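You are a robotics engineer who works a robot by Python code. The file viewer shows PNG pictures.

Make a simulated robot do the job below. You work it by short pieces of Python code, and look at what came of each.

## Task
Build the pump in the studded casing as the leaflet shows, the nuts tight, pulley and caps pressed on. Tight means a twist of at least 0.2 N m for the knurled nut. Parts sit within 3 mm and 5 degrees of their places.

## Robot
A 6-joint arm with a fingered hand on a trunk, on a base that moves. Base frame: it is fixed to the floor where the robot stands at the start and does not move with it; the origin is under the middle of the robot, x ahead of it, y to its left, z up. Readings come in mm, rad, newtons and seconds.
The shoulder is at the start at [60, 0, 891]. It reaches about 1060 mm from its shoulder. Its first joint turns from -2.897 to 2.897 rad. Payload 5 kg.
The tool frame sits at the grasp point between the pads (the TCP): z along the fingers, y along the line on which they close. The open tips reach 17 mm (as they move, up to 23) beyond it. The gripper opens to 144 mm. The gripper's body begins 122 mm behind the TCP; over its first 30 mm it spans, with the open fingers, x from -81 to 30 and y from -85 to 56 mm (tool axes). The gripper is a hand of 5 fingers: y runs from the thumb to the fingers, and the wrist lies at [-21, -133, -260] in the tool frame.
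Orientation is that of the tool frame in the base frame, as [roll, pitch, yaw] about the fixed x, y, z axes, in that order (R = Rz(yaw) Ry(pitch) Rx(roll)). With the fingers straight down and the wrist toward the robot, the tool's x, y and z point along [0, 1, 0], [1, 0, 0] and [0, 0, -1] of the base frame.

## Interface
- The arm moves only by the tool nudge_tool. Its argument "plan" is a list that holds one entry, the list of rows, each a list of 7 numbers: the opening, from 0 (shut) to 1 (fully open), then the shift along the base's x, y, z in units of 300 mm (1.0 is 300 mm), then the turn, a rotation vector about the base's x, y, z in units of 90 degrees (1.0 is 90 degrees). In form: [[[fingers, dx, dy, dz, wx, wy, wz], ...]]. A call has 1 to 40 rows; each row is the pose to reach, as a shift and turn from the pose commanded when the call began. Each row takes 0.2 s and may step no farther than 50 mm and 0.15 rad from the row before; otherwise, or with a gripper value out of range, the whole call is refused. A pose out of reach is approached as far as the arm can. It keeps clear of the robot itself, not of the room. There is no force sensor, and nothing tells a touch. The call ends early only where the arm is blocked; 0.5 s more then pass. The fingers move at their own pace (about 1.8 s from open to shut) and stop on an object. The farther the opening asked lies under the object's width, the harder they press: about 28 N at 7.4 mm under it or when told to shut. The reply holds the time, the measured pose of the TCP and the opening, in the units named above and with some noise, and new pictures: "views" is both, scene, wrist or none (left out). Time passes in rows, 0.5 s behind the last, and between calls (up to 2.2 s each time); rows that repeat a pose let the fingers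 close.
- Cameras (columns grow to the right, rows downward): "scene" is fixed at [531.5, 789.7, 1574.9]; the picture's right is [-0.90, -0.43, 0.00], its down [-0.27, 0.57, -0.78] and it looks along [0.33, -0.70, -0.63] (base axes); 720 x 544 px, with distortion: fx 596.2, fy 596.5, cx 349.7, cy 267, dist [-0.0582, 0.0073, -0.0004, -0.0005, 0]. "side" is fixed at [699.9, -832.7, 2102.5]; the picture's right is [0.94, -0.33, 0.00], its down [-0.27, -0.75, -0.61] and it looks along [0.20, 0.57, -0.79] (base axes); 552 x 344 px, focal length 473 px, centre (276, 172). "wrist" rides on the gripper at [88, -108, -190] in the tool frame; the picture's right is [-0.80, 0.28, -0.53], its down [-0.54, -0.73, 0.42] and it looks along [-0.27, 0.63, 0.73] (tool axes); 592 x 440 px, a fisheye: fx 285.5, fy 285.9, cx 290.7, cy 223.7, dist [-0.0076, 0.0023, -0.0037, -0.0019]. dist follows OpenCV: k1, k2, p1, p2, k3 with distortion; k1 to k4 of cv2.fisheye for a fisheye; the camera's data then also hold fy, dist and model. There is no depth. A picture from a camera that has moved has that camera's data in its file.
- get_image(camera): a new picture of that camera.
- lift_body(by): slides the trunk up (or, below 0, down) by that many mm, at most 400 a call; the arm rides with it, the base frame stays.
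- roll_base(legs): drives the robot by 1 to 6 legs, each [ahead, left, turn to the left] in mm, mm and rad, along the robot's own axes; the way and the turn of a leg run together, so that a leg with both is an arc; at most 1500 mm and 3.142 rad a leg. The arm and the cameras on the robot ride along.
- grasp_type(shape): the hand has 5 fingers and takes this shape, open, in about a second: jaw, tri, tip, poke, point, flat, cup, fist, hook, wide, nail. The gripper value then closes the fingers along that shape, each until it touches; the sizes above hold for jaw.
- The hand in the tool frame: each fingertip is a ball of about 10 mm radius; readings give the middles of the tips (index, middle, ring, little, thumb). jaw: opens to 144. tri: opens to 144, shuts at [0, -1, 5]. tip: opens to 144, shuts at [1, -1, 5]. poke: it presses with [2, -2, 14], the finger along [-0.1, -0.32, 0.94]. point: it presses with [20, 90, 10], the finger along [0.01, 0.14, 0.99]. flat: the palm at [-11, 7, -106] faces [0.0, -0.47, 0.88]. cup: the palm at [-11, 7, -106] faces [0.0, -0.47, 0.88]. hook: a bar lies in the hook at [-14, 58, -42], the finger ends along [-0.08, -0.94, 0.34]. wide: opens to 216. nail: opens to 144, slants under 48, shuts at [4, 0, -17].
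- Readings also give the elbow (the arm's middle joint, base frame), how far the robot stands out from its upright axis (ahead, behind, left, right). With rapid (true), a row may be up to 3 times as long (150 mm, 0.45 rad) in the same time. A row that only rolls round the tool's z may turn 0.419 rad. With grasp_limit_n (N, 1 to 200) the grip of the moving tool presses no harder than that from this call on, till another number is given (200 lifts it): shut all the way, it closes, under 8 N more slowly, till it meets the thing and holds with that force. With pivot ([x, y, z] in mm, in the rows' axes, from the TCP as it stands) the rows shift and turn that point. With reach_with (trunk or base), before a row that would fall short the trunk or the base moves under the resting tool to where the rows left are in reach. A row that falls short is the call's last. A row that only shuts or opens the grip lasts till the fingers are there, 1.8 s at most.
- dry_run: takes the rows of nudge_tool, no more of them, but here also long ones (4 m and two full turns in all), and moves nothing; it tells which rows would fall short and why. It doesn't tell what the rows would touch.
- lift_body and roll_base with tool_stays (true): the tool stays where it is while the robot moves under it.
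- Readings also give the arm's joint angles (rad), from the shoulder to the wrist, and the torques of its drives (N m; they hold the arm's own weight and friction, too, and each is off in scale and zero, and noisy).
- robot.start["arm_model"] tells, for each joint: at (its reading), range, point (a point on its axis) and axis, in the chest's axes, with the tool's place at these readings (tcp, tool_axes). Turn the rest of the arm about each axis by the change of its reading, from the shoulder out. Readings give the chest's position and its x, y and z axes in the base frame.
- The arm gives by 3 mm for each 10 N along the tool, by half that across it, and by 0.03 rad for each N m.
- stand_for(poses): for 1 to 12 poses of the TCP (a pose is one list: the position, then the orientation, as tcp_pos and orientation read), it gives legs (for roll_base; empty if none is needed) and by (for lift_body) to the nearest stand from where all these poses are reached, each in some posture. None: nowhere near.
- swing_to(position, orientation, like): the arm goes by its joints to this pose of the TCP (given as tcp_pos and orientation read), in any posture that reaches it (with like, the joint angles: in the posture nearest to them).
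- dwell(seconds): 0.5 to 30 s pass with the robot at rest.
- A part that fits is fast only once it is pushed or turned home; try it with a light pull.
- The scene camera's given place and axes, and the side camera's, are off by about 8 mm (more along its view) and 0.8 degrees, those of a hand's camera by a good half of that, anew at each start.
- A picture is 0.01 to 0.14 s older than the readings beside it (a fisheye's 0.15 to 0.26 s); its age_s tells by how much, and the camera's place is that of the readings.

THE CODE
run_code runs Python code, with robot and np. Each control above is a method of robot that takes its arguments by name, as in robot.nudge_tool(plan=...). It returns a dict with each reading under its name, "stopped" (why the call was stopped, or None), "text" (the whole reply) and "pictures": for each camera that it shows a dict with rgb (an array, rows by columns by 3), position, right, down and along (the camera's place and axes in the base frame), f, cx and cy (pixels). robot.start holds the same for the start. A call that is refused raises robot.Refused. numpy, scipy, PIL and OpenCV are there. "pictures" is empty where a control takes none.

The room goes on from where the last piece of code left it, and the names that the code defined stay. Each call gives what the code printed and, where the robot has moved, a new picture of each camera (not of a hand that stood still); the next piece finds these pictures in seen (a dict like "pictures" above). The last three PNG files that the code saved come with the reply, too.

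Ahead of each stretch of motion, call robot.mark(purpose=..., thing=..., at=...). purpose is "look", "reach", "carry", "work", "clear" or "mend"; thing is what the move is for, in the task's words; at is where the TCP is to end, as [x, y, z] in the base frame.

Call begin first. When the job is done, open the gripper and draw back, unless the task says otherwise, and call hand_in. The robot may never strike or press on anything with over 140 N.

Request:
begin()

```text
The code runs in /workdir/runs/start0.
time: 0.0
tcp_pos: [536.5, -40.8, 1119.6]
orientation: [3.141, 0.0, 1.572]
finger_gap: 143.8
shape: jaw
fingertips: [[8.7, 81.3, 5.4], [-16.1, 82.3, 5.7], [-38.9, 83.9, -0.6], [-61.4, 80.6, -26.2], [0.1, -82.6, 2.5]]
joint angles: [0.178, -0.223, 0.0, 1.555, -0.279, 1.389, -0.583]
joint torques: [0.01, -9.56, -1.27, -22.27, 0.53, -1.27, -0.05]
elbow: [19.0, 7.4, 1249.6]
trunk travel left (down, up): [-300.0, 290.0]
robot x, y, heading: [-0.5, -0.6, -0.003]
stands out: [645.0, 319.0, 319.0, 319.0]
chest position: [-0.6, 0.8, 891.3]
chest axes: [[1.0, 0.0, -0.0004], [0.0, 1.0, -0.0003], [0.0004, 0.0003, 1.0]]
at 0 s; pictures: scene, wrist, side
```

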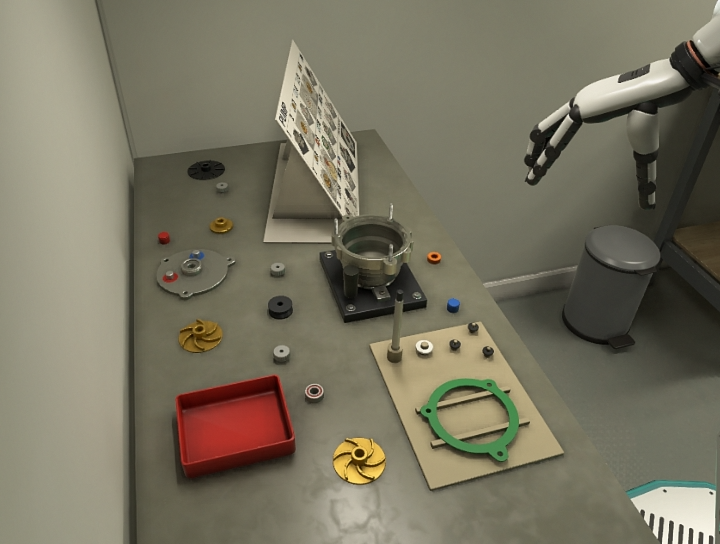

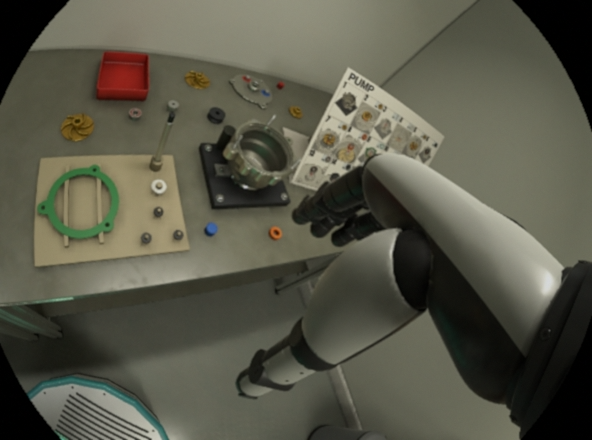

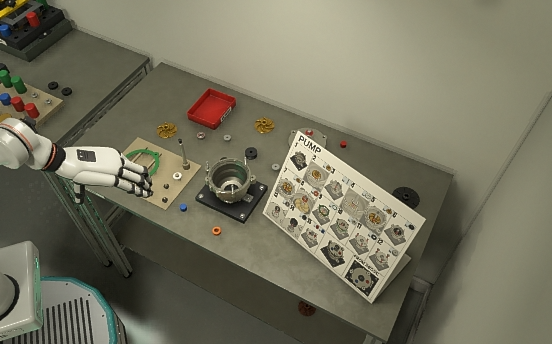

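```python
import numpy as np, cv2, os
from PIL import Image
print(os.getcwd(), os.listdir('.'))
S=robot.start
print(S.keys())
for k,v in S.items():
    if k not in('pictures','text'): print(k,v)
for k,p in S['pictures'].items():
    print(k,{a:(b if a!='rgb' else b.shape) for a,b in p.items()})
def up(img,box,s,name):
    x0,y0,x1,y1=box
    im=Image.fromarray(img[y0:y1,x0:x1]).resize((int((x1-x0)*s),int((y1-y0)*s)),Image.BICUBIC)
    im.save(name)
up(S['pictures']['side']['rgb'],(250,120,440,315),6,'a.png')
up(S['pictures']['scene']['rgb'],(140,140,580,500),3,'b.png')
up(S['pictures']['wrist']['rgb'],(280,55,460,210),6,'c.png')
```

```text
/workdir/runs/start0 ['now.json', '.link', '.new', '.mark', '.shown', 'printed.txt', 'pics']
dict_keys(['stopped', 'text', 'time', 'tcp_pos', 'orientation', 'finger_gap', 'shape', 'fingertips', 'joint angles', 'joint torques', 'elbow', 'trunk travel left (down, up)', 'robot x, y, heading', 'stands out', 'chest position', 'chest axes', 'pictures', 'arm_model'])
stopped None
time 0.0
tcp_pos [536.5, -40.8, 1119.6]
orientation [3.141, 0.0, 1.572]
finger_gap 143.8
shape jaw
fingertips [[8.7, 81.3, 5.4], [-16.1, 82.3, 5.7], [-38.9, 83.9, -0.6], [-61.4, 80.6, -26.2], [0.1, -82.6, 2.5]]
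joint angles [0.178, -0.223, 0.0, 1.555, -0.279, 1.389, -0.583]
joint torques [0.01, -9.56, -1.27, -22.27, 0.53, -1.27, -0.05]
elbow [19.0, 7.4, 1249.6]
trunk travel left (down, up) [-300.0, 290.0]
robot x, y, heading [-0.5, -0.6, -0.003]
stands out [645.0, 319.0, 319.0, 319.0]
chest position [-0.6, 0.8, 891.3]
chest axes [[1.0, 0.0, -0.0004], [0.0, 1.0, -0.0003], [0.0004, 0.0003, 1.0]]
arm_model {'at': [0.17837, -0.22393, 0.0, 1.55456, -0.27908, 1.38963, -0.58277], 'range': [[-2.86234, 2.86234], [-1.46608, 2.05949], [0.0, 0.0], [0.03491, 2.56563], [-2.86234, 2.86234], [-2.86234, 2.86234], [-3.00197, 3.00197]], 'point': [[59.7, -0.2, -171.4], [59.6, -0.3, 0.3], [36.4, 3.9, 103.7], [19.7, 6.8, 353.8], [136.0, -14.2, 423.1], [402.7, -62.3, 489.6], [444.8, -62.3, 433.7]], 'axis': [[0.0004, 0.0003, -1.0], [0.1775, 0.9841, 0.0004], [0.0, 0.0, 0.0], [0.1775, 0.9841, 0.0004], [0.9558, -0.1725, 0.2382], [0.6817, 0.723, -0.1122], [0.6021, 0.0002, -0.7984]], 'slides': [False, False, False, False, False, False, False], 'tcp': [536.1, -41.0, 229.4], 'tool_axes': [[0.0001, 1.0, 0.0003], [1.0, -0.0001, 0.0004], [0.0004, 0.0003, -1.0]]}
scene {'position': array([ 531.5,  789.7, 1574.9]), 'right': array([-0.9025, -0.4307,  0.    ]), 'down': array([-0.2712,  0.5684, -0.7768]), 'along': array([ 0.3345, -0.701 , -0.6298]), 'f': 596.2, 'cx': 349.7, 'cy': 267.0, 'fy': 596.5, 'dist': array([-0.0582,  0.0073, -0.0004, -0.0005,  0.    ]), 'model': 'radial', 'age_s': 0.1, 'rgb': (544, 720, 3)}
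wrist {'position': array([ 428.5,   46.8, 1308.4]), 'right': array([ 0.2819, -0.7969,  0.5344]), 'down': array([-0.7264, -0.5411, -0.4238]), 'along': array([ 0.6268, -0.2688, -0.7314]), 'f': 285.5, 'cx': 290.7, 'cy': 223.7, 'fy': 285.9, 'dist': array([-0.0076,  0.0023, -0.0037, -0.0019]), 'model': 'fisheye', 'age_s': 0.172, 'rgb': (440, 592, 3)}
side {'position': array([ 699.9, -832.7, 2102.5]), 'right': array([ 0.9423, -0.3346,  0.    ]), 'down': array([-0.2651, -0.7466, -0.6102]), 'along': array([ 0.2042,  0.575 , -0.7922]), 'f': 472.6, 'cx': 276.0, 'cy': 172.0, 'age_s': 0.09, 'rgb': (344, 552, 3)}
at 0 s; pictures: a.png, b.png, c.png
```

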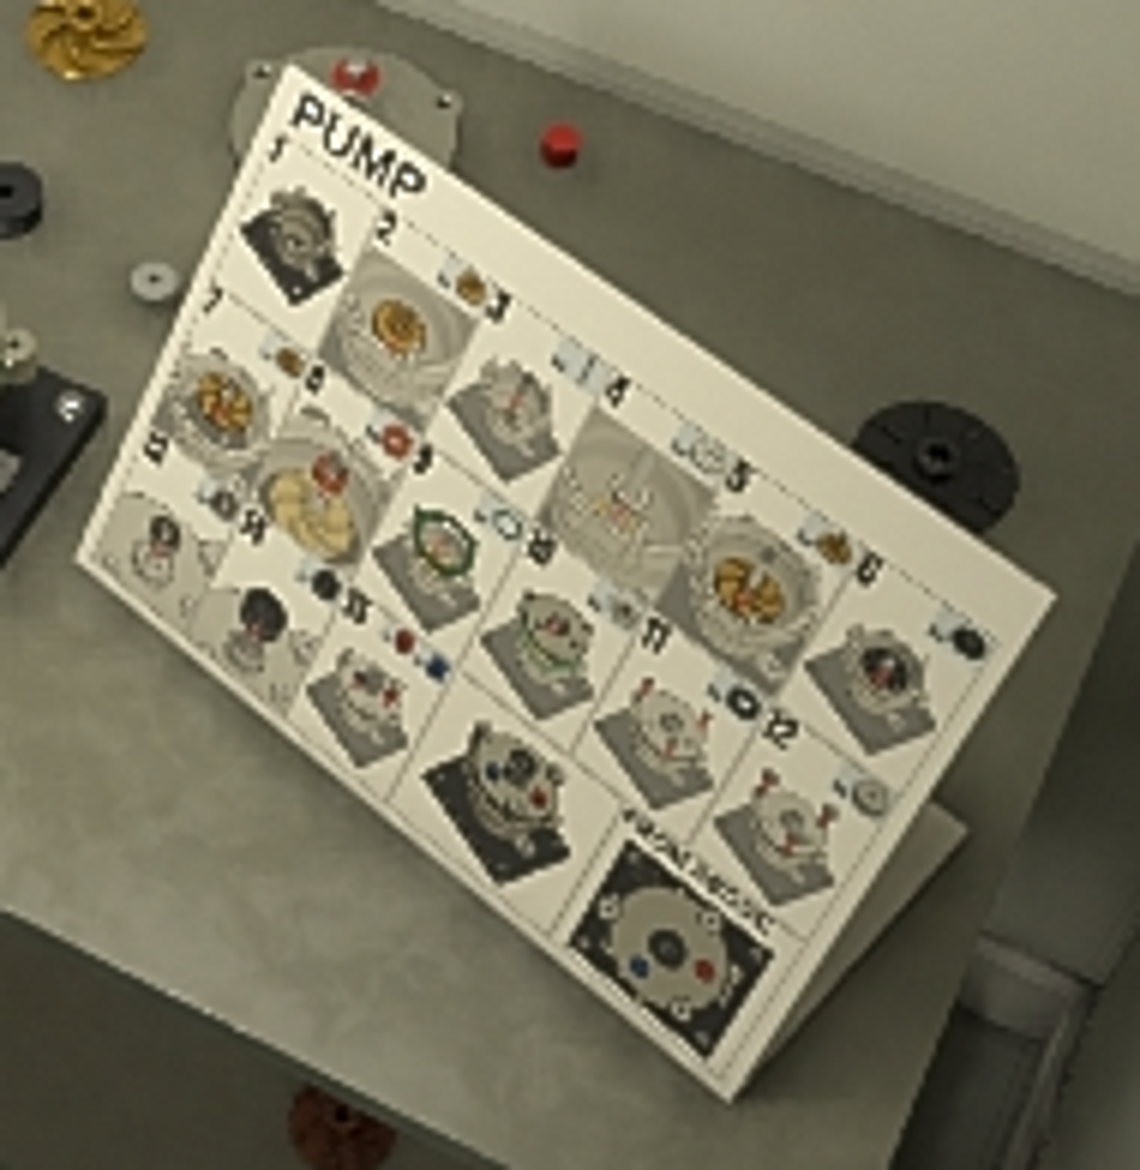

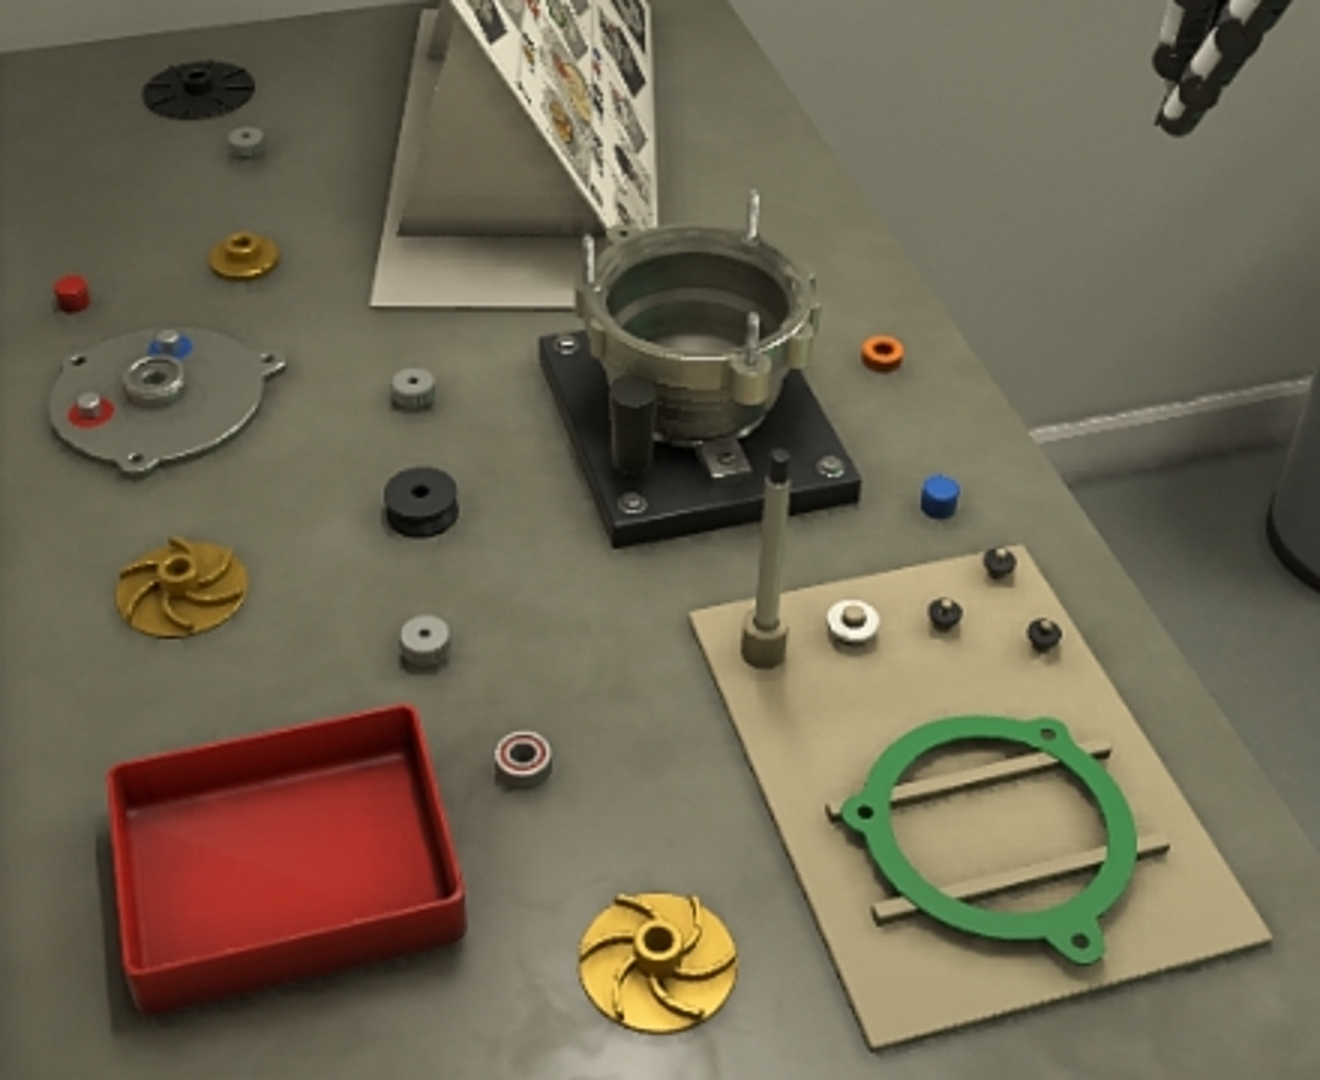

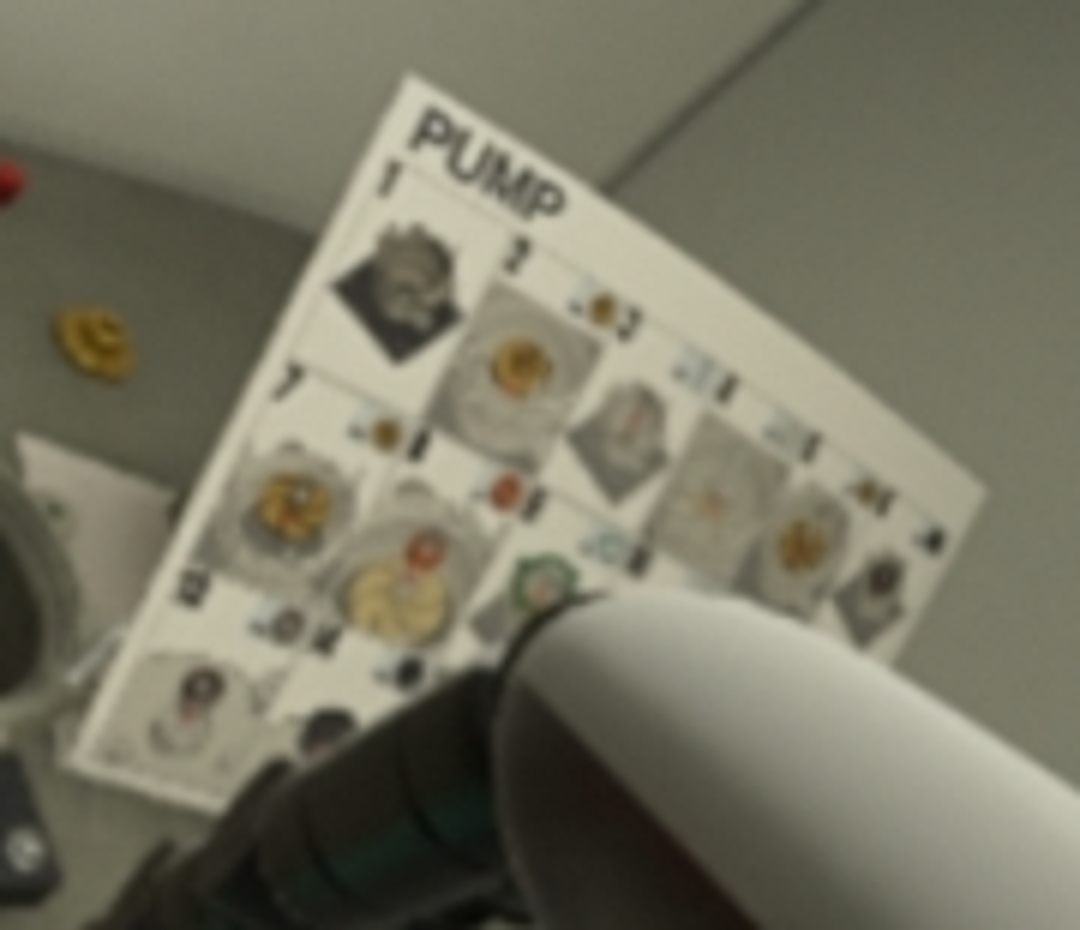

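```python
import time
from scipy.spatial.transform import Rotation as Rot
from scipy.optimize import least_squares
def grab(cam,n=6):
    acc=None; ps=[]
    for i in range(n):
        r=robot.get_image(camera=cam)
        p=r['pictures'][cam]; ps.append(p)
        a=p['rgb'].astype(np.float32)
        acc=a if acc is None else acc+a
    q=dict(ps[-1]); q['f32']=acc/n; q['rgb']=np.clip(acc/n+.5,0,255).astype(np.uint8)
    for k in('position','right','down','along'): q[k]=np.mean([p[k] for p in ps],0)
    q['r']={k:v for k,v in r.items() if k!='pictures'}
    return q
t=time.time()
sc0=grab('scene',10); sd0=grab('side',10); wr0=grab('wrist',10)
print(time.time()-t, wr0['r'])
up(sd0['rgb'],(250,120,440,315),6,'a.png')
up(sc0['rgb'],(140,140,580,500),3,'b.png')
up(sd0['rgb'],(100,60,360,260),5,'c.png')
```

```text
13.598896265029907 {'stopped': None, 'text': 'taken', 'taken': ''}
at 0 s; pictures: a.png, b.png, c.png
```

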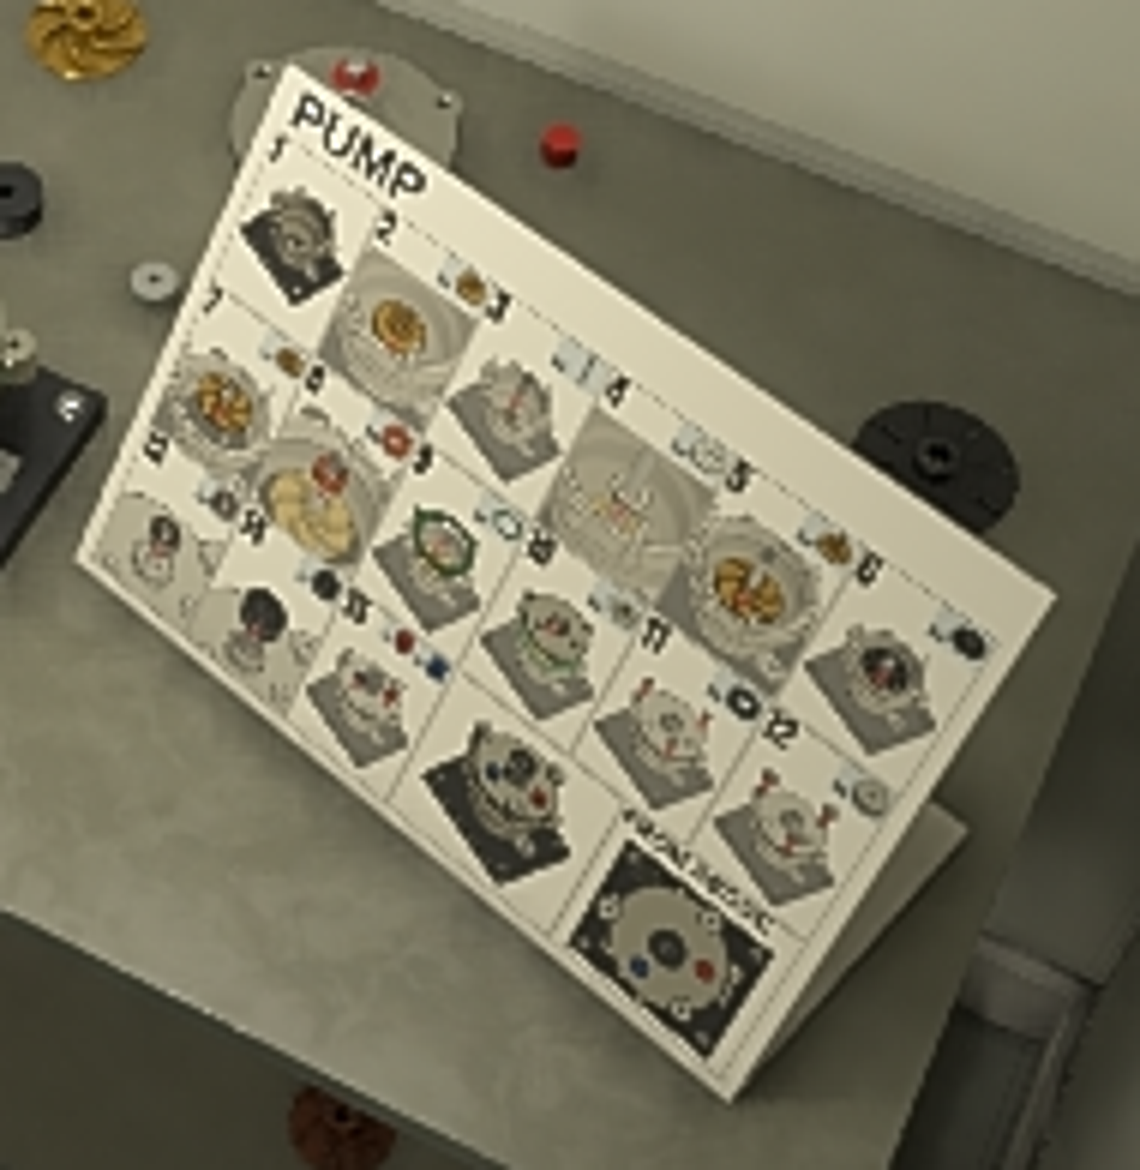

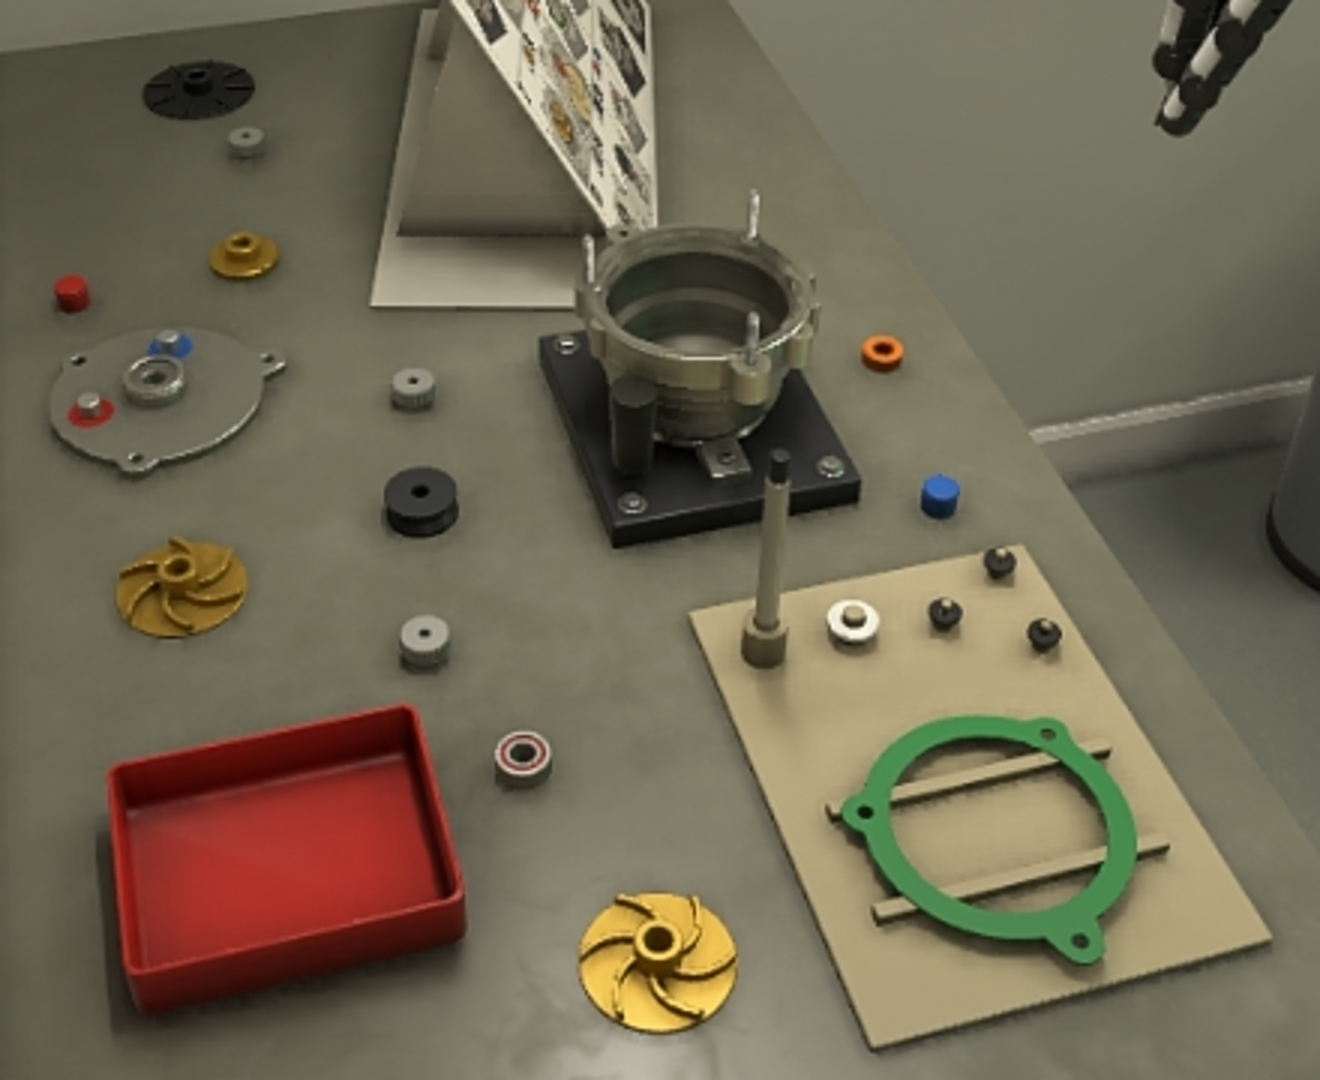

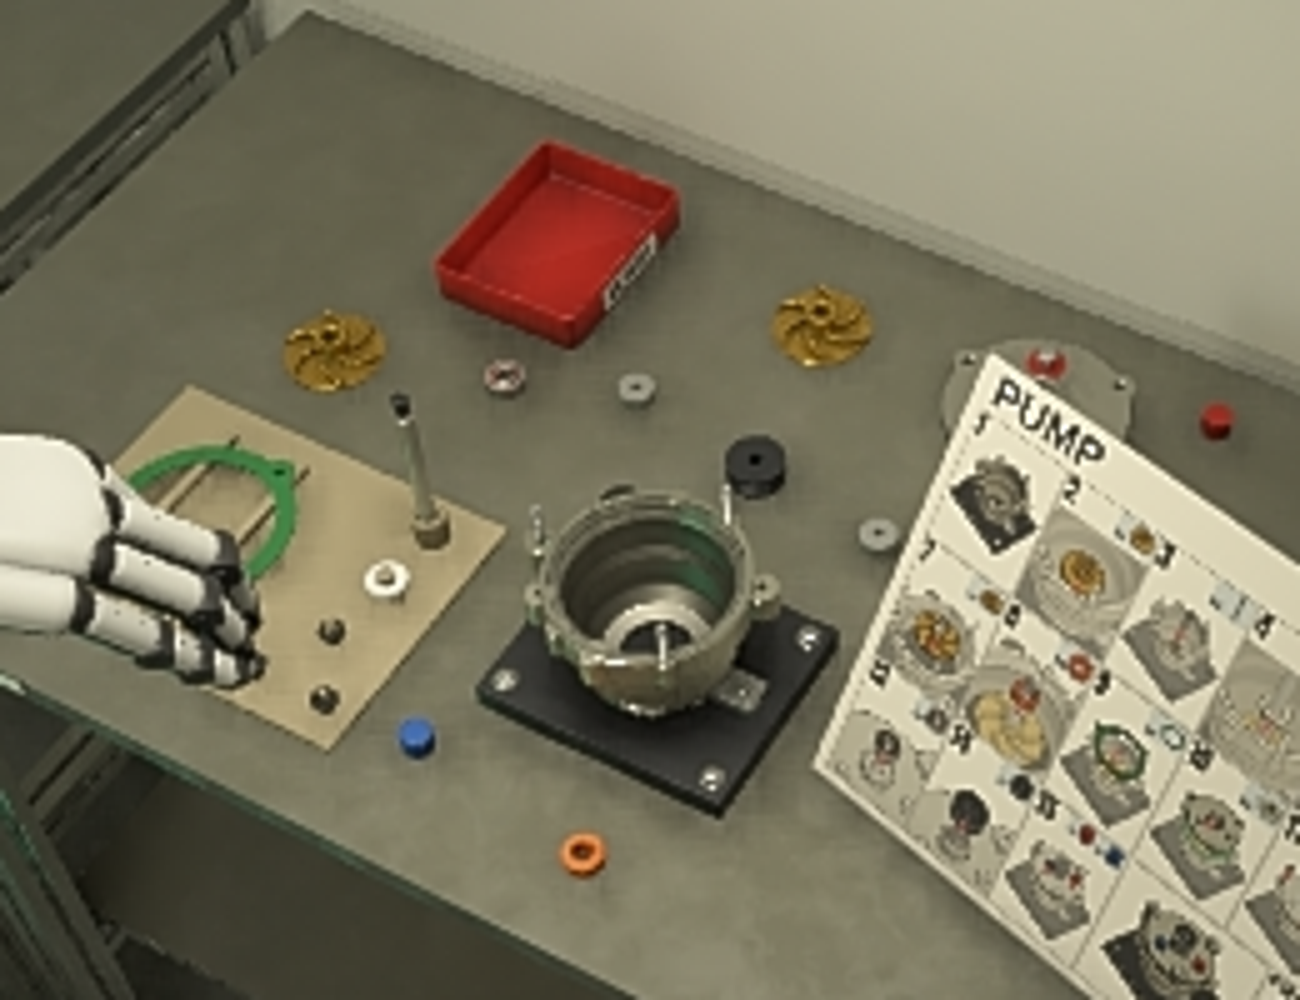

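```python
np.set_printoptions(precision=3,suppress=True,linewidth=160)
def camR(p):
    R=np.array([p['right'],p['down'],p['along']],float)
    U,_,Vt=np.linalg.svd(R); return U@Vt   # world->cam
def proj(p,X):
    X=np.atleast_2d(np.array(X,float)); c=(X-p['position'])@camR(p).T
    fy=p.get('fy',p['f']); m=p.get('model')
    if m=='fisheye':
        r=np.hypot(c[:,0],c[:,1]); th=np.arctan2(r,c[:,2]); k=p['dist']
        td=th*(1+k[0]*th**2+k[1]*th**4+k[2]*th**6+k[3]*th**8)
        s=td/np.maximum(r,1e-9); x=c[:,0]*s; y=c[:,1]*s
    else:
        x=c[:,0]/c[:,2]; y=c[:,1]/c[:,2]
        if m=='radial':
            k1,k2,p1,p2,k3=p['dist']; r2=x*x+y*y; d=1+k1*r2+k2*r2*r2+k3*r2**3
            x,y=x*d+2*p1*x*y+p2*(r2+2*x*x), y*d+p1*(r2+2*y*y)+2*p2*x*y
    return np.stack([p['f']*x+p['cx'],fy*y+p['cy']],1)
def ray(p,uv):
    uv=np.atleast_2d(np.array(uv,float)); fy=p.get('fy',p['f']); m=p.get('model')
    x=(uv[:,0]-p['cx'])/p['f']; y=(uv[:,1]-p['cy'])/fy
    if m=='fisheye':
        td=np.hypot(x,y); th=td.copy(); k=p['dist']
        for i in range(12): th=td/(1+k[0]*th**2+k[1]*th**4+k[2]*th**6+k[3]*th**8)
        s=np.sin(th)/np.maximum(td,1e-9); c=np.stack([x*s,y*s,np.cos(th)],1)
    else:
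        if m=='radial':
            k1,k2,p1,p2,k3=p['dist']; x0,y0=x.copy(),y.copy()
            for i in range(12):
                r2=x*x+y*y; d=1+k1*r2+k2*r2*r2+k3*r2**3
                x,y=(x0-2*p1*x*y-p2*(r2+2*x*x))/d,(y0-p1*(r2+2*y*y)-2*p2*x*y)/d
        c=np.stack([x,y,np.ones_like(x)],1); c/=np.linalg.norm(c,axis=1)[:,None]
    return c@camR(p)
def onz(p,uv,z):
    d=ray(p,uv); t=(z-p['position'][2])/d[:,2]; return p['position']+d*t[:,None]
def tri(obs):
    A=np.zeros((3,3)); b=np.zeros(3)
    for p,uv in obs:
        d=ray(p,uv)[0]; M=np.eye(3)-np.outer(d,d); A+=M; b+=M@p['position']
    X=np.linalg.solve(A,b)
    return X,[np.round(proj(p,X)[0]-uv,1) for p,uv in obs]
def U(box0,s,xy): return ((xy[0]+.5)/s-.5+box0[0],(xy[1]+.5)/s-.5+box0[1])
b=lambda *xy:U((140,140),3,xy); c=lambda *xy:U((100,60),5,xy); a=lambda *xy:U((250,120),6,xy)
pts={'orange':(b(882,348),c(583,851)),'blue':(b(940,486),c(417,733)),'red':(b(71,285),c(1218,415)),
'pulley':(b(420,491),c(755,459)),'nutA':(b(424,633),c(637,386)),'nutB':(b(413,380),c(878,533)),'bear':(b(523,752),c(505,373)),
'imp1':(b(658,937),c(333,335)),'imp2':(b(177,567),c(822,311)),'diff':(b(197,75),a(937,455)),'wwash':(b(853,613),c(386,574)),
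'shafttop':(b(780,456),c(400,400)),'boardc1':(b(689,612),c(506,526)),'boardc2':(b(1022,545),c(329,749)),'boardc3':(b(872,1047),c(190,385)),
'bolt1':(b(566,344),c(808,637)),'bolt2':(b(831,465),c(505,680)),'stud1':(b(753,190),c(661,625)),'stud2':(b(753,314),c(537,507)),'stud3':(b(588,237),c(726,485)),
'leafTL':((279,126),a(290,63)),'leafTR':((293,40),a(1056,598)),'leafBR':((358,142),a(733,1103))}
for k,(u,v) in pts.items():
    X,e=tri([(sc0,u),(sd0,v)]); print(k,X.round(1),e,proj(wr0,X).round(1))
up(wr0['rgb'],(20,35,330,275),4,'a.png')
```

```text
orange [773.6 -88.5 875.8] [array([-0.3, -0.1]), array([-0.2,  0.1])] [[277.6 226.6]]
blue [698.8  25.  879.9] [array([-0.3, -0.1]), array([-0.1,  0.1])] [[213.5 222. ]]
red [1271.5   91.8  887.6] [array([0.1, 0.1]), array([ 0.1, -0.1])] [[283.4  78.9]]
pulley [963.  162.4 884.9] [array([0.3, 0.1]), array([ 0.1, -0.1])] [[218.9 107.3]]
nutA [906.5 254.3 882.5] [array([0.2, 0.1]), array([ 0.1, -0.1])] [[174.6  98.1]]
nutB [1019.9   75.8  883.4] [array([0.1, 0.1]), array([ 0.1, -0. ])] [[257.2 117.1]]
bear [823.6 299.5 879.3] [array([0.2, 0.1]), array([ 0.1, -0. ])] [[136.1 106.4]]
imp1 [717.9 369.9 884.7] [array([0.1, 0. ]), array([ 0., -0.])] [[ 78.2 115. ]]
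imp2 [1048.8  274.8  887.7] [array([0.5, 0.2]), array([ 0.2, -0.2])] [[200.8  69.9]]
diff [1364.8 -173.3  887. ] [array([0., 0.]), array([ 0., -0.])] [[350.6 116.4]]
wwash [707.5 147.8 886.8] [array([-0.1, -0. ]), array([-0.,  0.])] [[160.1 178.4]]
shafttop [ 743.6  179.4 1008.8] [array([-0.2, -0.1]), array([-0.1,  0. ])] [[173.4 108.5]]
boardc1 [791.3 171.9 872.8] [array([-0.1, -0. ]), array([-0.,  0.])] [[173.  148.7]]
boardc2 [644.4  39.8 868.3] [array([-0.4, -0.1]), array([-0.2,  0.1])] [[190.4 243.6]]
boardc3 [614.7 371.2 869.6] [array([0.4, 0.1]), array([ 0.2, -0.1])] [[ 40.7 152.7]]
bolt1 [948.8   8.1 887.8] [array([0.1, 0. ]), array([ 0., -0.])] [[270.3 146.4]]
bolt2 [759.8  41.4 885.8] [array([-0.1, -0. ]), array([-0.,  0.])] [[221.8 192.1]]
stud1 [ 847.1  -36.7 1004.7] [array([-0.4, -0.2]), array([-0.2,  0.2])] [[302.9 151.9]]
stud2 [ 801.8   73.1 1003.1] [array([-0.5, -0.2]), array([-0.3,  0.2])] [[243.1 129.3]]
stud3 [ 912.5   49.2 1005.6] [array([-0.7, -0.3]), array([-0.4,  0.3])] [[276.7 108.2]]
leafTL [1052.8   -8.1 1124.4] [array([-3.4, -2.1]), array([-1.7,  1.7])] [[346.9  63.4]]
leafTR [1237.6 -385.8 1132.2] [array([-1.2, -0.8]), array([-0.9,  1. ])] [[446.8 132.6]]
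leafBR [1105.3 -451.8  875. ] [array([-1.6, -0.8]), array([-1.3,  1.1])] [[401.  211.9]]
at 0 s; pictures: a.png
```

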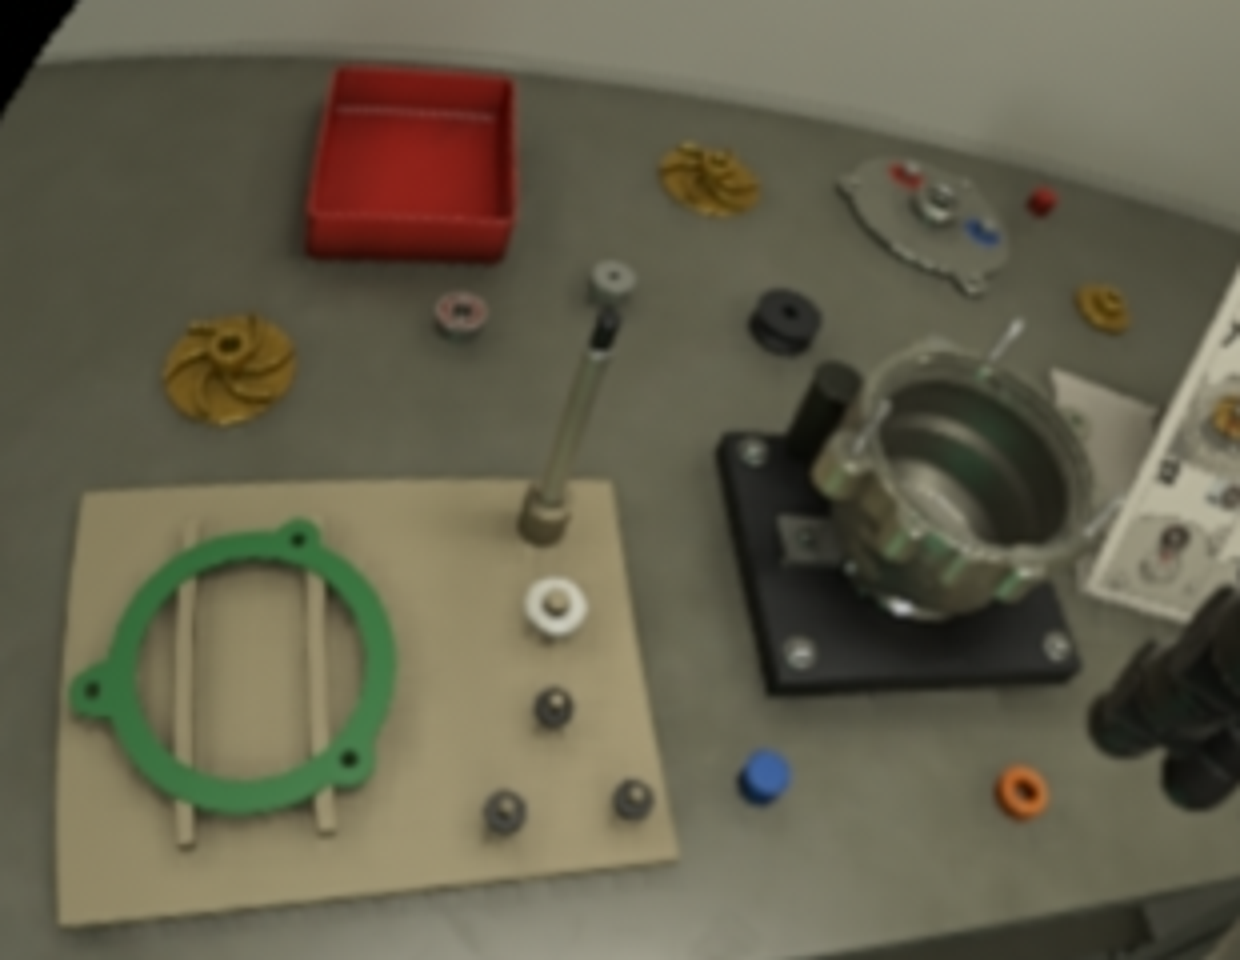

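```python
def ortho(p,cx,cy,w,h,z,res=1.0,ang=0.0,key='rgb'):
    # picture: up = direction ang (rad) in base xy
    n=int(w/res); m=int(h/res)
    uu,vv=np.meshgrid((np.arange(n)-n/2+.5)*res,(np.arange(m)-m/2+.5)*res)
    upv=np.array([np.cos(ang),np.sin(ang)]); rt=np.array([np.sin(ang),-np.cos(ang)])
    X=np.stack([cx+uu*rt[0]-vv*upv[0],cy+uu*rt[1]-vv*upv[1],np.full_like(uu,z)],-1).reshape(-1,3)
    uv=proj(p,X).astype(np.float32).reshape(m,n,2)
    return cv2.remap(p[key],uv[...,0],uv[...,1],cv2.INTER_CUBIC)
o=ortho(sd0,700,0,2000,1700,866,1.6)
def grid(o,cx,cy,w,h,res,step):
    o=o.copy()
    for x in np.arange(np.ceil((cx-h/2)/step)*step,cx+h/2,step):
        v=int((cx+h/2-x)/res); cv2.line(o,(0,v),(o.shape[1],v),(0,255,255),1); cv2.putText(o,str(int(x)),(2,v-2),0,.4,(255,255,0),1)
    for y in np.arange(np.ceil((cy-w/2)/step)*step,cy+w/2,step):
        u=int((cy+w/2-y)/res); cv2.line(o,(u,0),(u,o.shape[0]),(0,255,255),1); cv2.putText(o,str(int(y)),(u+2,12),0,.4,(255,255,0),1)
    return o
Image.fromarray(grid(o,700,0,2000,1700,1.6,200)).save('a.png')
src=np.float32([a(290,63),a(1056,598),a(733,1103),a(77,559)])
H=cv2.getPerspectiveTransform(src,np.float32([[0,0],[1400,0],[1400,990],[0,990]]))
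Image.fromarray(cv2.warpPerspective(sd0['rgb'],H,(1400,990),flags=cv2.INTER_LANCZOS4)).save('b.png')
up(sd0['rgb'],(0,0,552,344),2.5,'c.png')
```

```text
at 0 s; pictures: a.png, b.png, c.png
```

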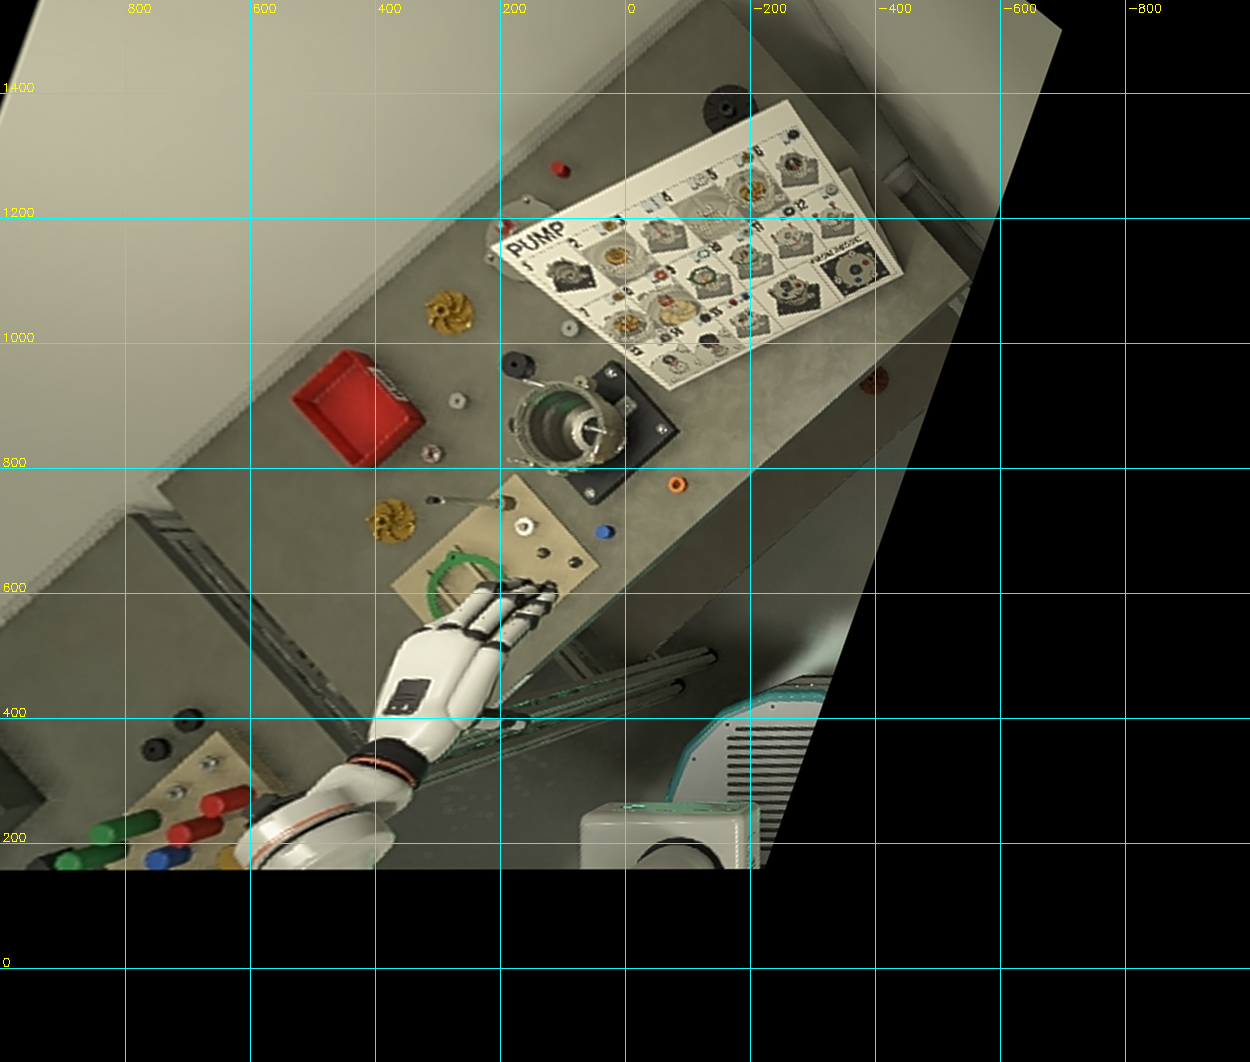

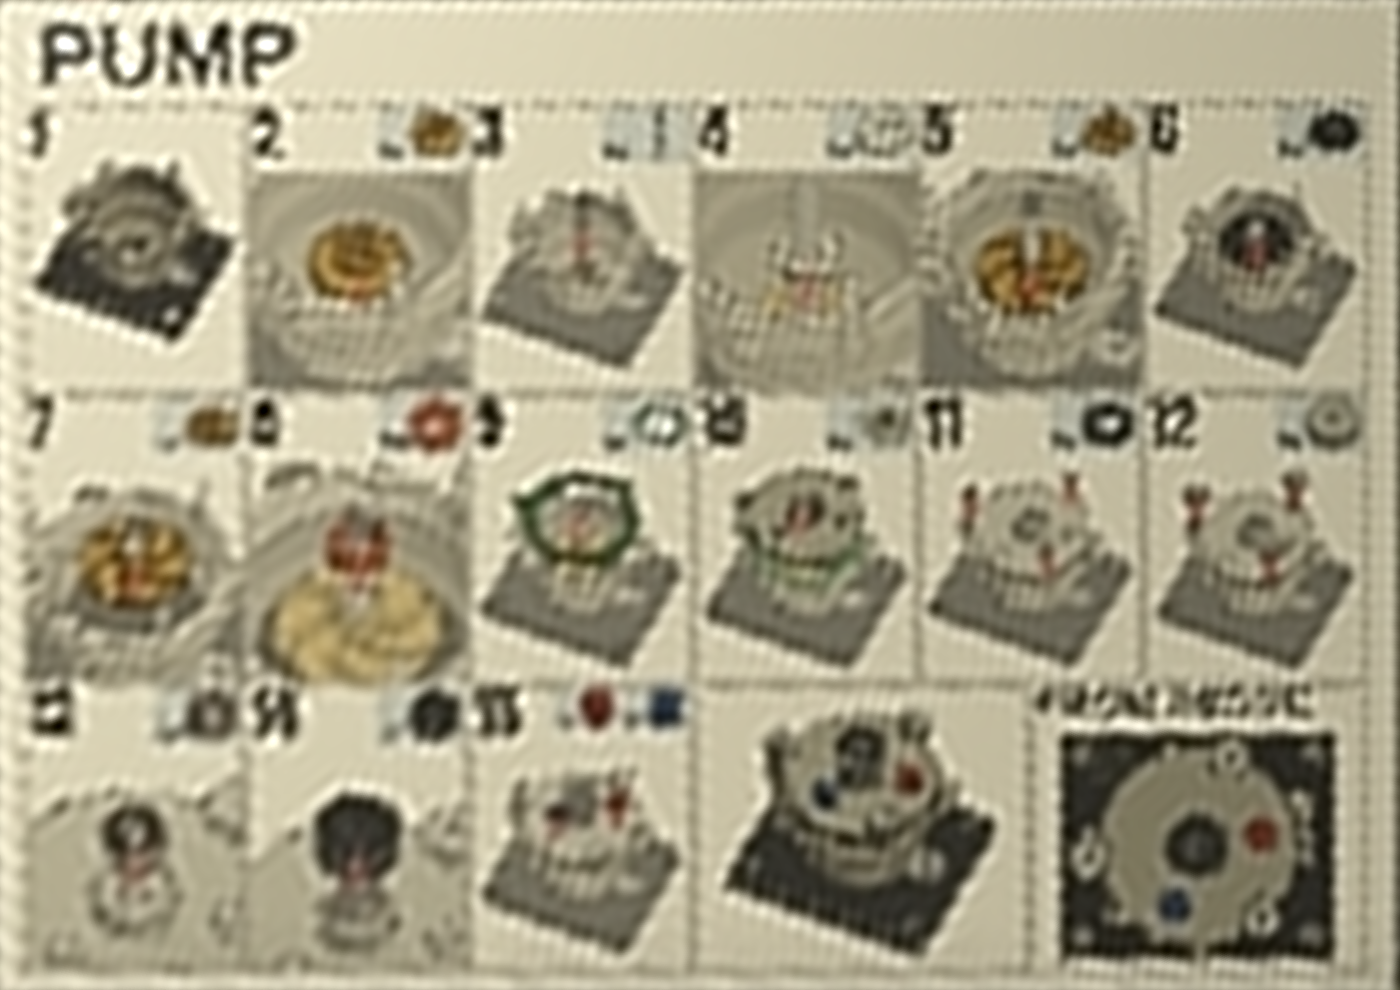

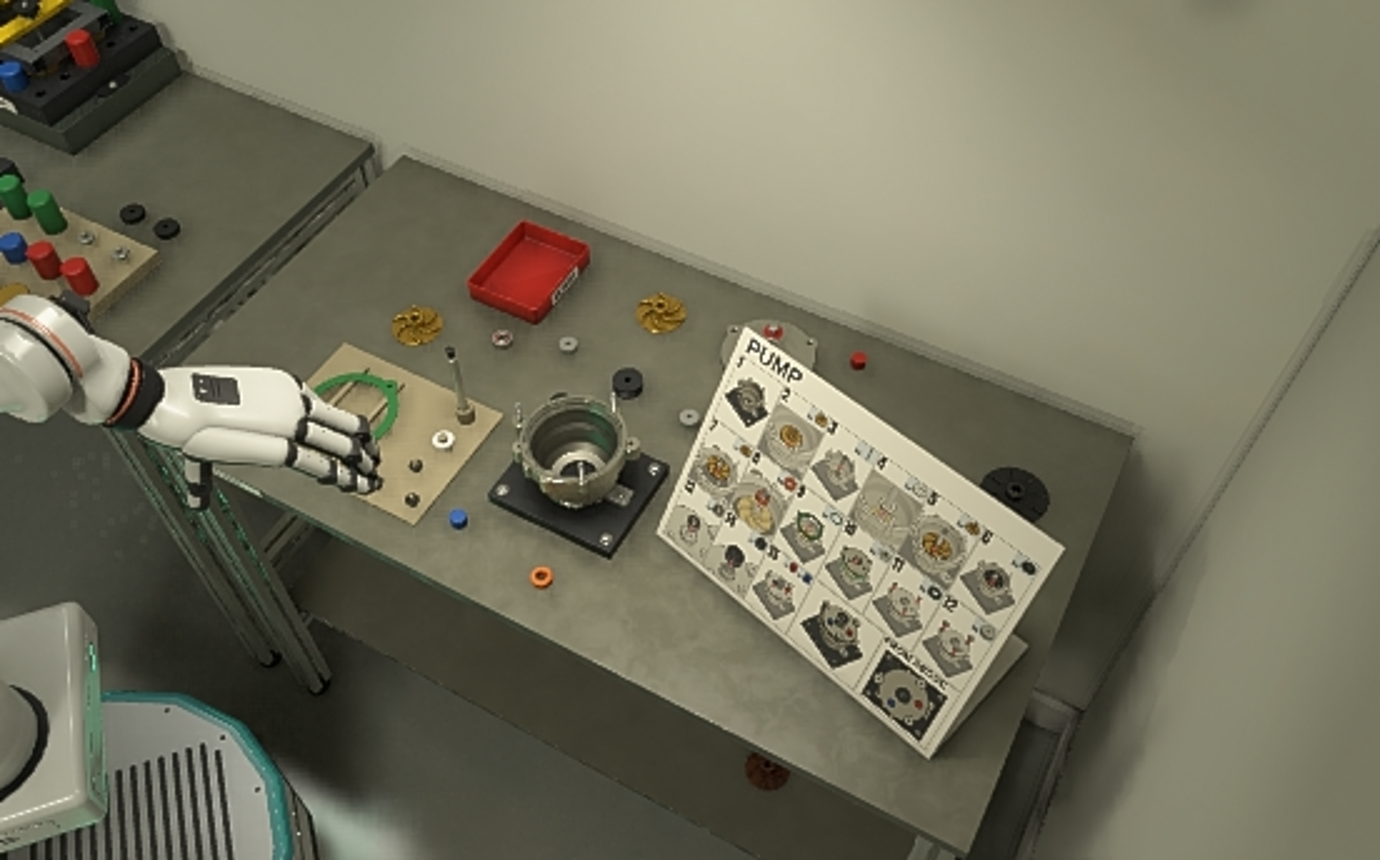

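```python
AM=S['arm_model']; Q0=np.array(AM['at']); PT=np.array(AM['point']); AX=np.array(AM['axis']); RNG=np.array(AM['range'])
T0=np.eye(4); T0[:3,:3]=np.array(AM['tool_axes']).T; T0[:3,3]=AM['tcp']
JI=[0,1,3,4,5,6]
def fk(q,full=False):
    T=np.eye(4); Ts=[]
    for i in JI:
        R=Rot.from_rotvec(AX[i]/np.linalg.norm(AX[i])*(q[i]-Q0[i])).as_matrix(); M=np.eye(4); M[:3,:3]=R; M[:3,3]=PT[i]-R@PT[i]
        T=T@M; Ts.append(T)
    return (T@T0,Ts) if full else T@T0
def chestT(x,y,h,z):
    T=np.eye(4); T[:3,:3]=Rot.from_euler('z',h).as_matrix(); T[:3,3]=[x,y,z]; return T
def Rdown(yaw,tilt=0,roll=0):
    # yaw: heading of tool y (deg); tilt about tool x (deg), roll about tool y
    c_,s_=np.cos(np.radians(yaw)),np.sin(np.radians(yaw))
    R=np.array([[-s_,c_,0],[c_,s_,0],[0,0,-1.]]).T
    return R@Rot.from_euler('xy',[tilt,roll],degrees=True).as_matrix()
def ik(C,p,R,q0):
    Tt=np.eye(4); Tt[:3,:3]=R; Tt[:3,3]=p; Tt=np.linalg.inv(C)@Tt
    def f(x):
        q=np.zeros(7); q[JI]=x; T=fk(q)
        return np.r_[(T[:3,3]-Tt[:3,3])/300,Rot.from_matrix(T[:3,:3]@Tt[:3,:3].T).as_rotvec()]
    s=least_squares(f,np.clip(np.array(q0)[JI],RNG[JI,0]+1e-4,RNG[JI,1]-1e-4),bounds=(RNG[JI,0],RNG[JI,1]))
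    q=np.zeros(7); q[JI]=s.x; return q,np.linalg.norm(s.fun)
def armpts(C,q):
    T,Ts=fk(q,True); h=lambda M,p:(C@M@np.r_[p,1])[:3]
    return dict(sh=h(Ts[0],PT[1]),el=h(Ts[1],PT[3]),fa=h(Ts[2],PT[4]),wr=h(Ts[3],PT[5]),fl=h(Ts[5],PT[6]),tcp=(C@T)[:3,3])
# table edges
for nm,p,uvs,z in [('front sc',sc0,[(376,129),(480,275),(640,525)],866),('back sc',sc0,[(135,158),(135,540)],866),('front sd',sd0,[(389,341),(240,266),(80,184)],866),('corners sd',sd0,[(161,62),(455,175)],866),
  ('bin base',sc0,[(566,318),(600,343),(632,330),(624,346)],0),('bin top',sc0,[(585,250),(660,255),(623,268),(623,227)],300),('wall foot',sc0,[(492,301),(565,288)],0),('shelf',sc0,[(660,275),(719,315)],0),('leg',sd0,[(127,276),(108,264)],0)]:
    X=onz(p,uvs,z); th=np.radians(41); print(nm,X[:,:2].round(0).tolist(),'uv',np.stack([X[:,0]*np.cos(th)+X[:,1]*np.sin(th),-X[:,0]*np.sin(th)+X[:,1]*np.cos(th)],1).round(0).tolist())
print('bush',onz(sc0,b(243,242),884),'nutC',onz(sc0,b(246,135),884),'cover',onz(sc0,b(154,374),883))
print('leaf',tri([(sc0,(278,121)),(sd0,a(290,63))]),tri([(sc0,(293,39.5)),(sd0,a(1056,598))]), onz(sd0,a(77,559),870), onz(sc0,[b(371,305),b(423,10),b(398,235)],868))
up(sc0['rgb'],(250,30,400,260),5,'a.png')
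o1=ortho(sc0,717.9,369.9,100,100,872,.2,np.radians(41)); o2=ortho(sc0,1048.8,274.8,100,100,875,.2,np.radians(41))
o3=ortho(sd0,717.9,369.9,100,100,872,.2,np.radians(41)); o4=ortho(sd0,1048.8,274.8,100,100,875,.2,np.radians(41))
Image.fromarray(np.vstack([np.hstack([o1,o2]),np.hstack([o3,o4])])).save('b.png')
```

```text
front sc [[1095.0, -554.0], [679.0, -83.0], [359.0, 307.0]] uv [[463.0, -1137.0], [458.0, -508.0], [472.0, -4.0]]
back sc [[1569.0, -156.0], [917.0, 592.0]] uv [[1082.0, -1147.0], [1080.0, -155.0]]
front sd [[1109.0, -554.0], [808.0, -221.0], [404.0, 231.0]] uv [[474.0, -1146.0], [465.0, -697.0], [456.0, -91.0]]
corners sd [[769.0, 746.0], [1569.0, -144.0]] uv [[1070.0, 58.0], [1090.0, -1138.0]]
bin base [[488.0, -1040.0], [350.0, -959.0], [248.0, -1081.0], [267.0, -981.0]] uv [[-314.0, -1105.0], [-365.0, -954.0], [-522.0, -979.0], [-442.0, -916.0]]
bin top [[495.0, -1076.0], [246.0, -1163.0], [360.0, -1028.0], [385.0, -1286.0]] uv [[-332.0, -1137.0], [-578.0, -1039.0], [-403.0, -1012.0], [-553.0, -1223.0]]
wall foot [[772.0, -1013.0], [523.0, -1217.0]] uv [[-82.0, -1271.0], [-404.0, -1261.0]]
shelf [[170.0, -1475.0], [-60.0, -1315.0]] uv [[-839.0, -1225.0], [-908.0, -953.0]]
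leg [[357.0, 339.0], [279.0, 433.0]] uv [[491.0, 22.0], [495.0, 144.0]]
bush [[1201.497   -2.351  884.   ]] nutC [[1281.04  -119.129  884.   ]] cover [[1168.769  139.588  883.   ]]
leaf (array([1053.399,  -11.372, 1130.532]), [array([-2. , -1.2]), array([-1.,  1.])]) (array([1237.447, -386.051, 1133.128]), [array([-1.1, -0.8]), array([-0.8,  0.9])]) [[924.927 -73.728 870.   ]] [[1097.049    3.711  868.   ]
 [1280.736 -373.02   868.   ]
 [1123.685  -74.475  868.   ]]
at 0 s; pictures: a.png, b.png
```

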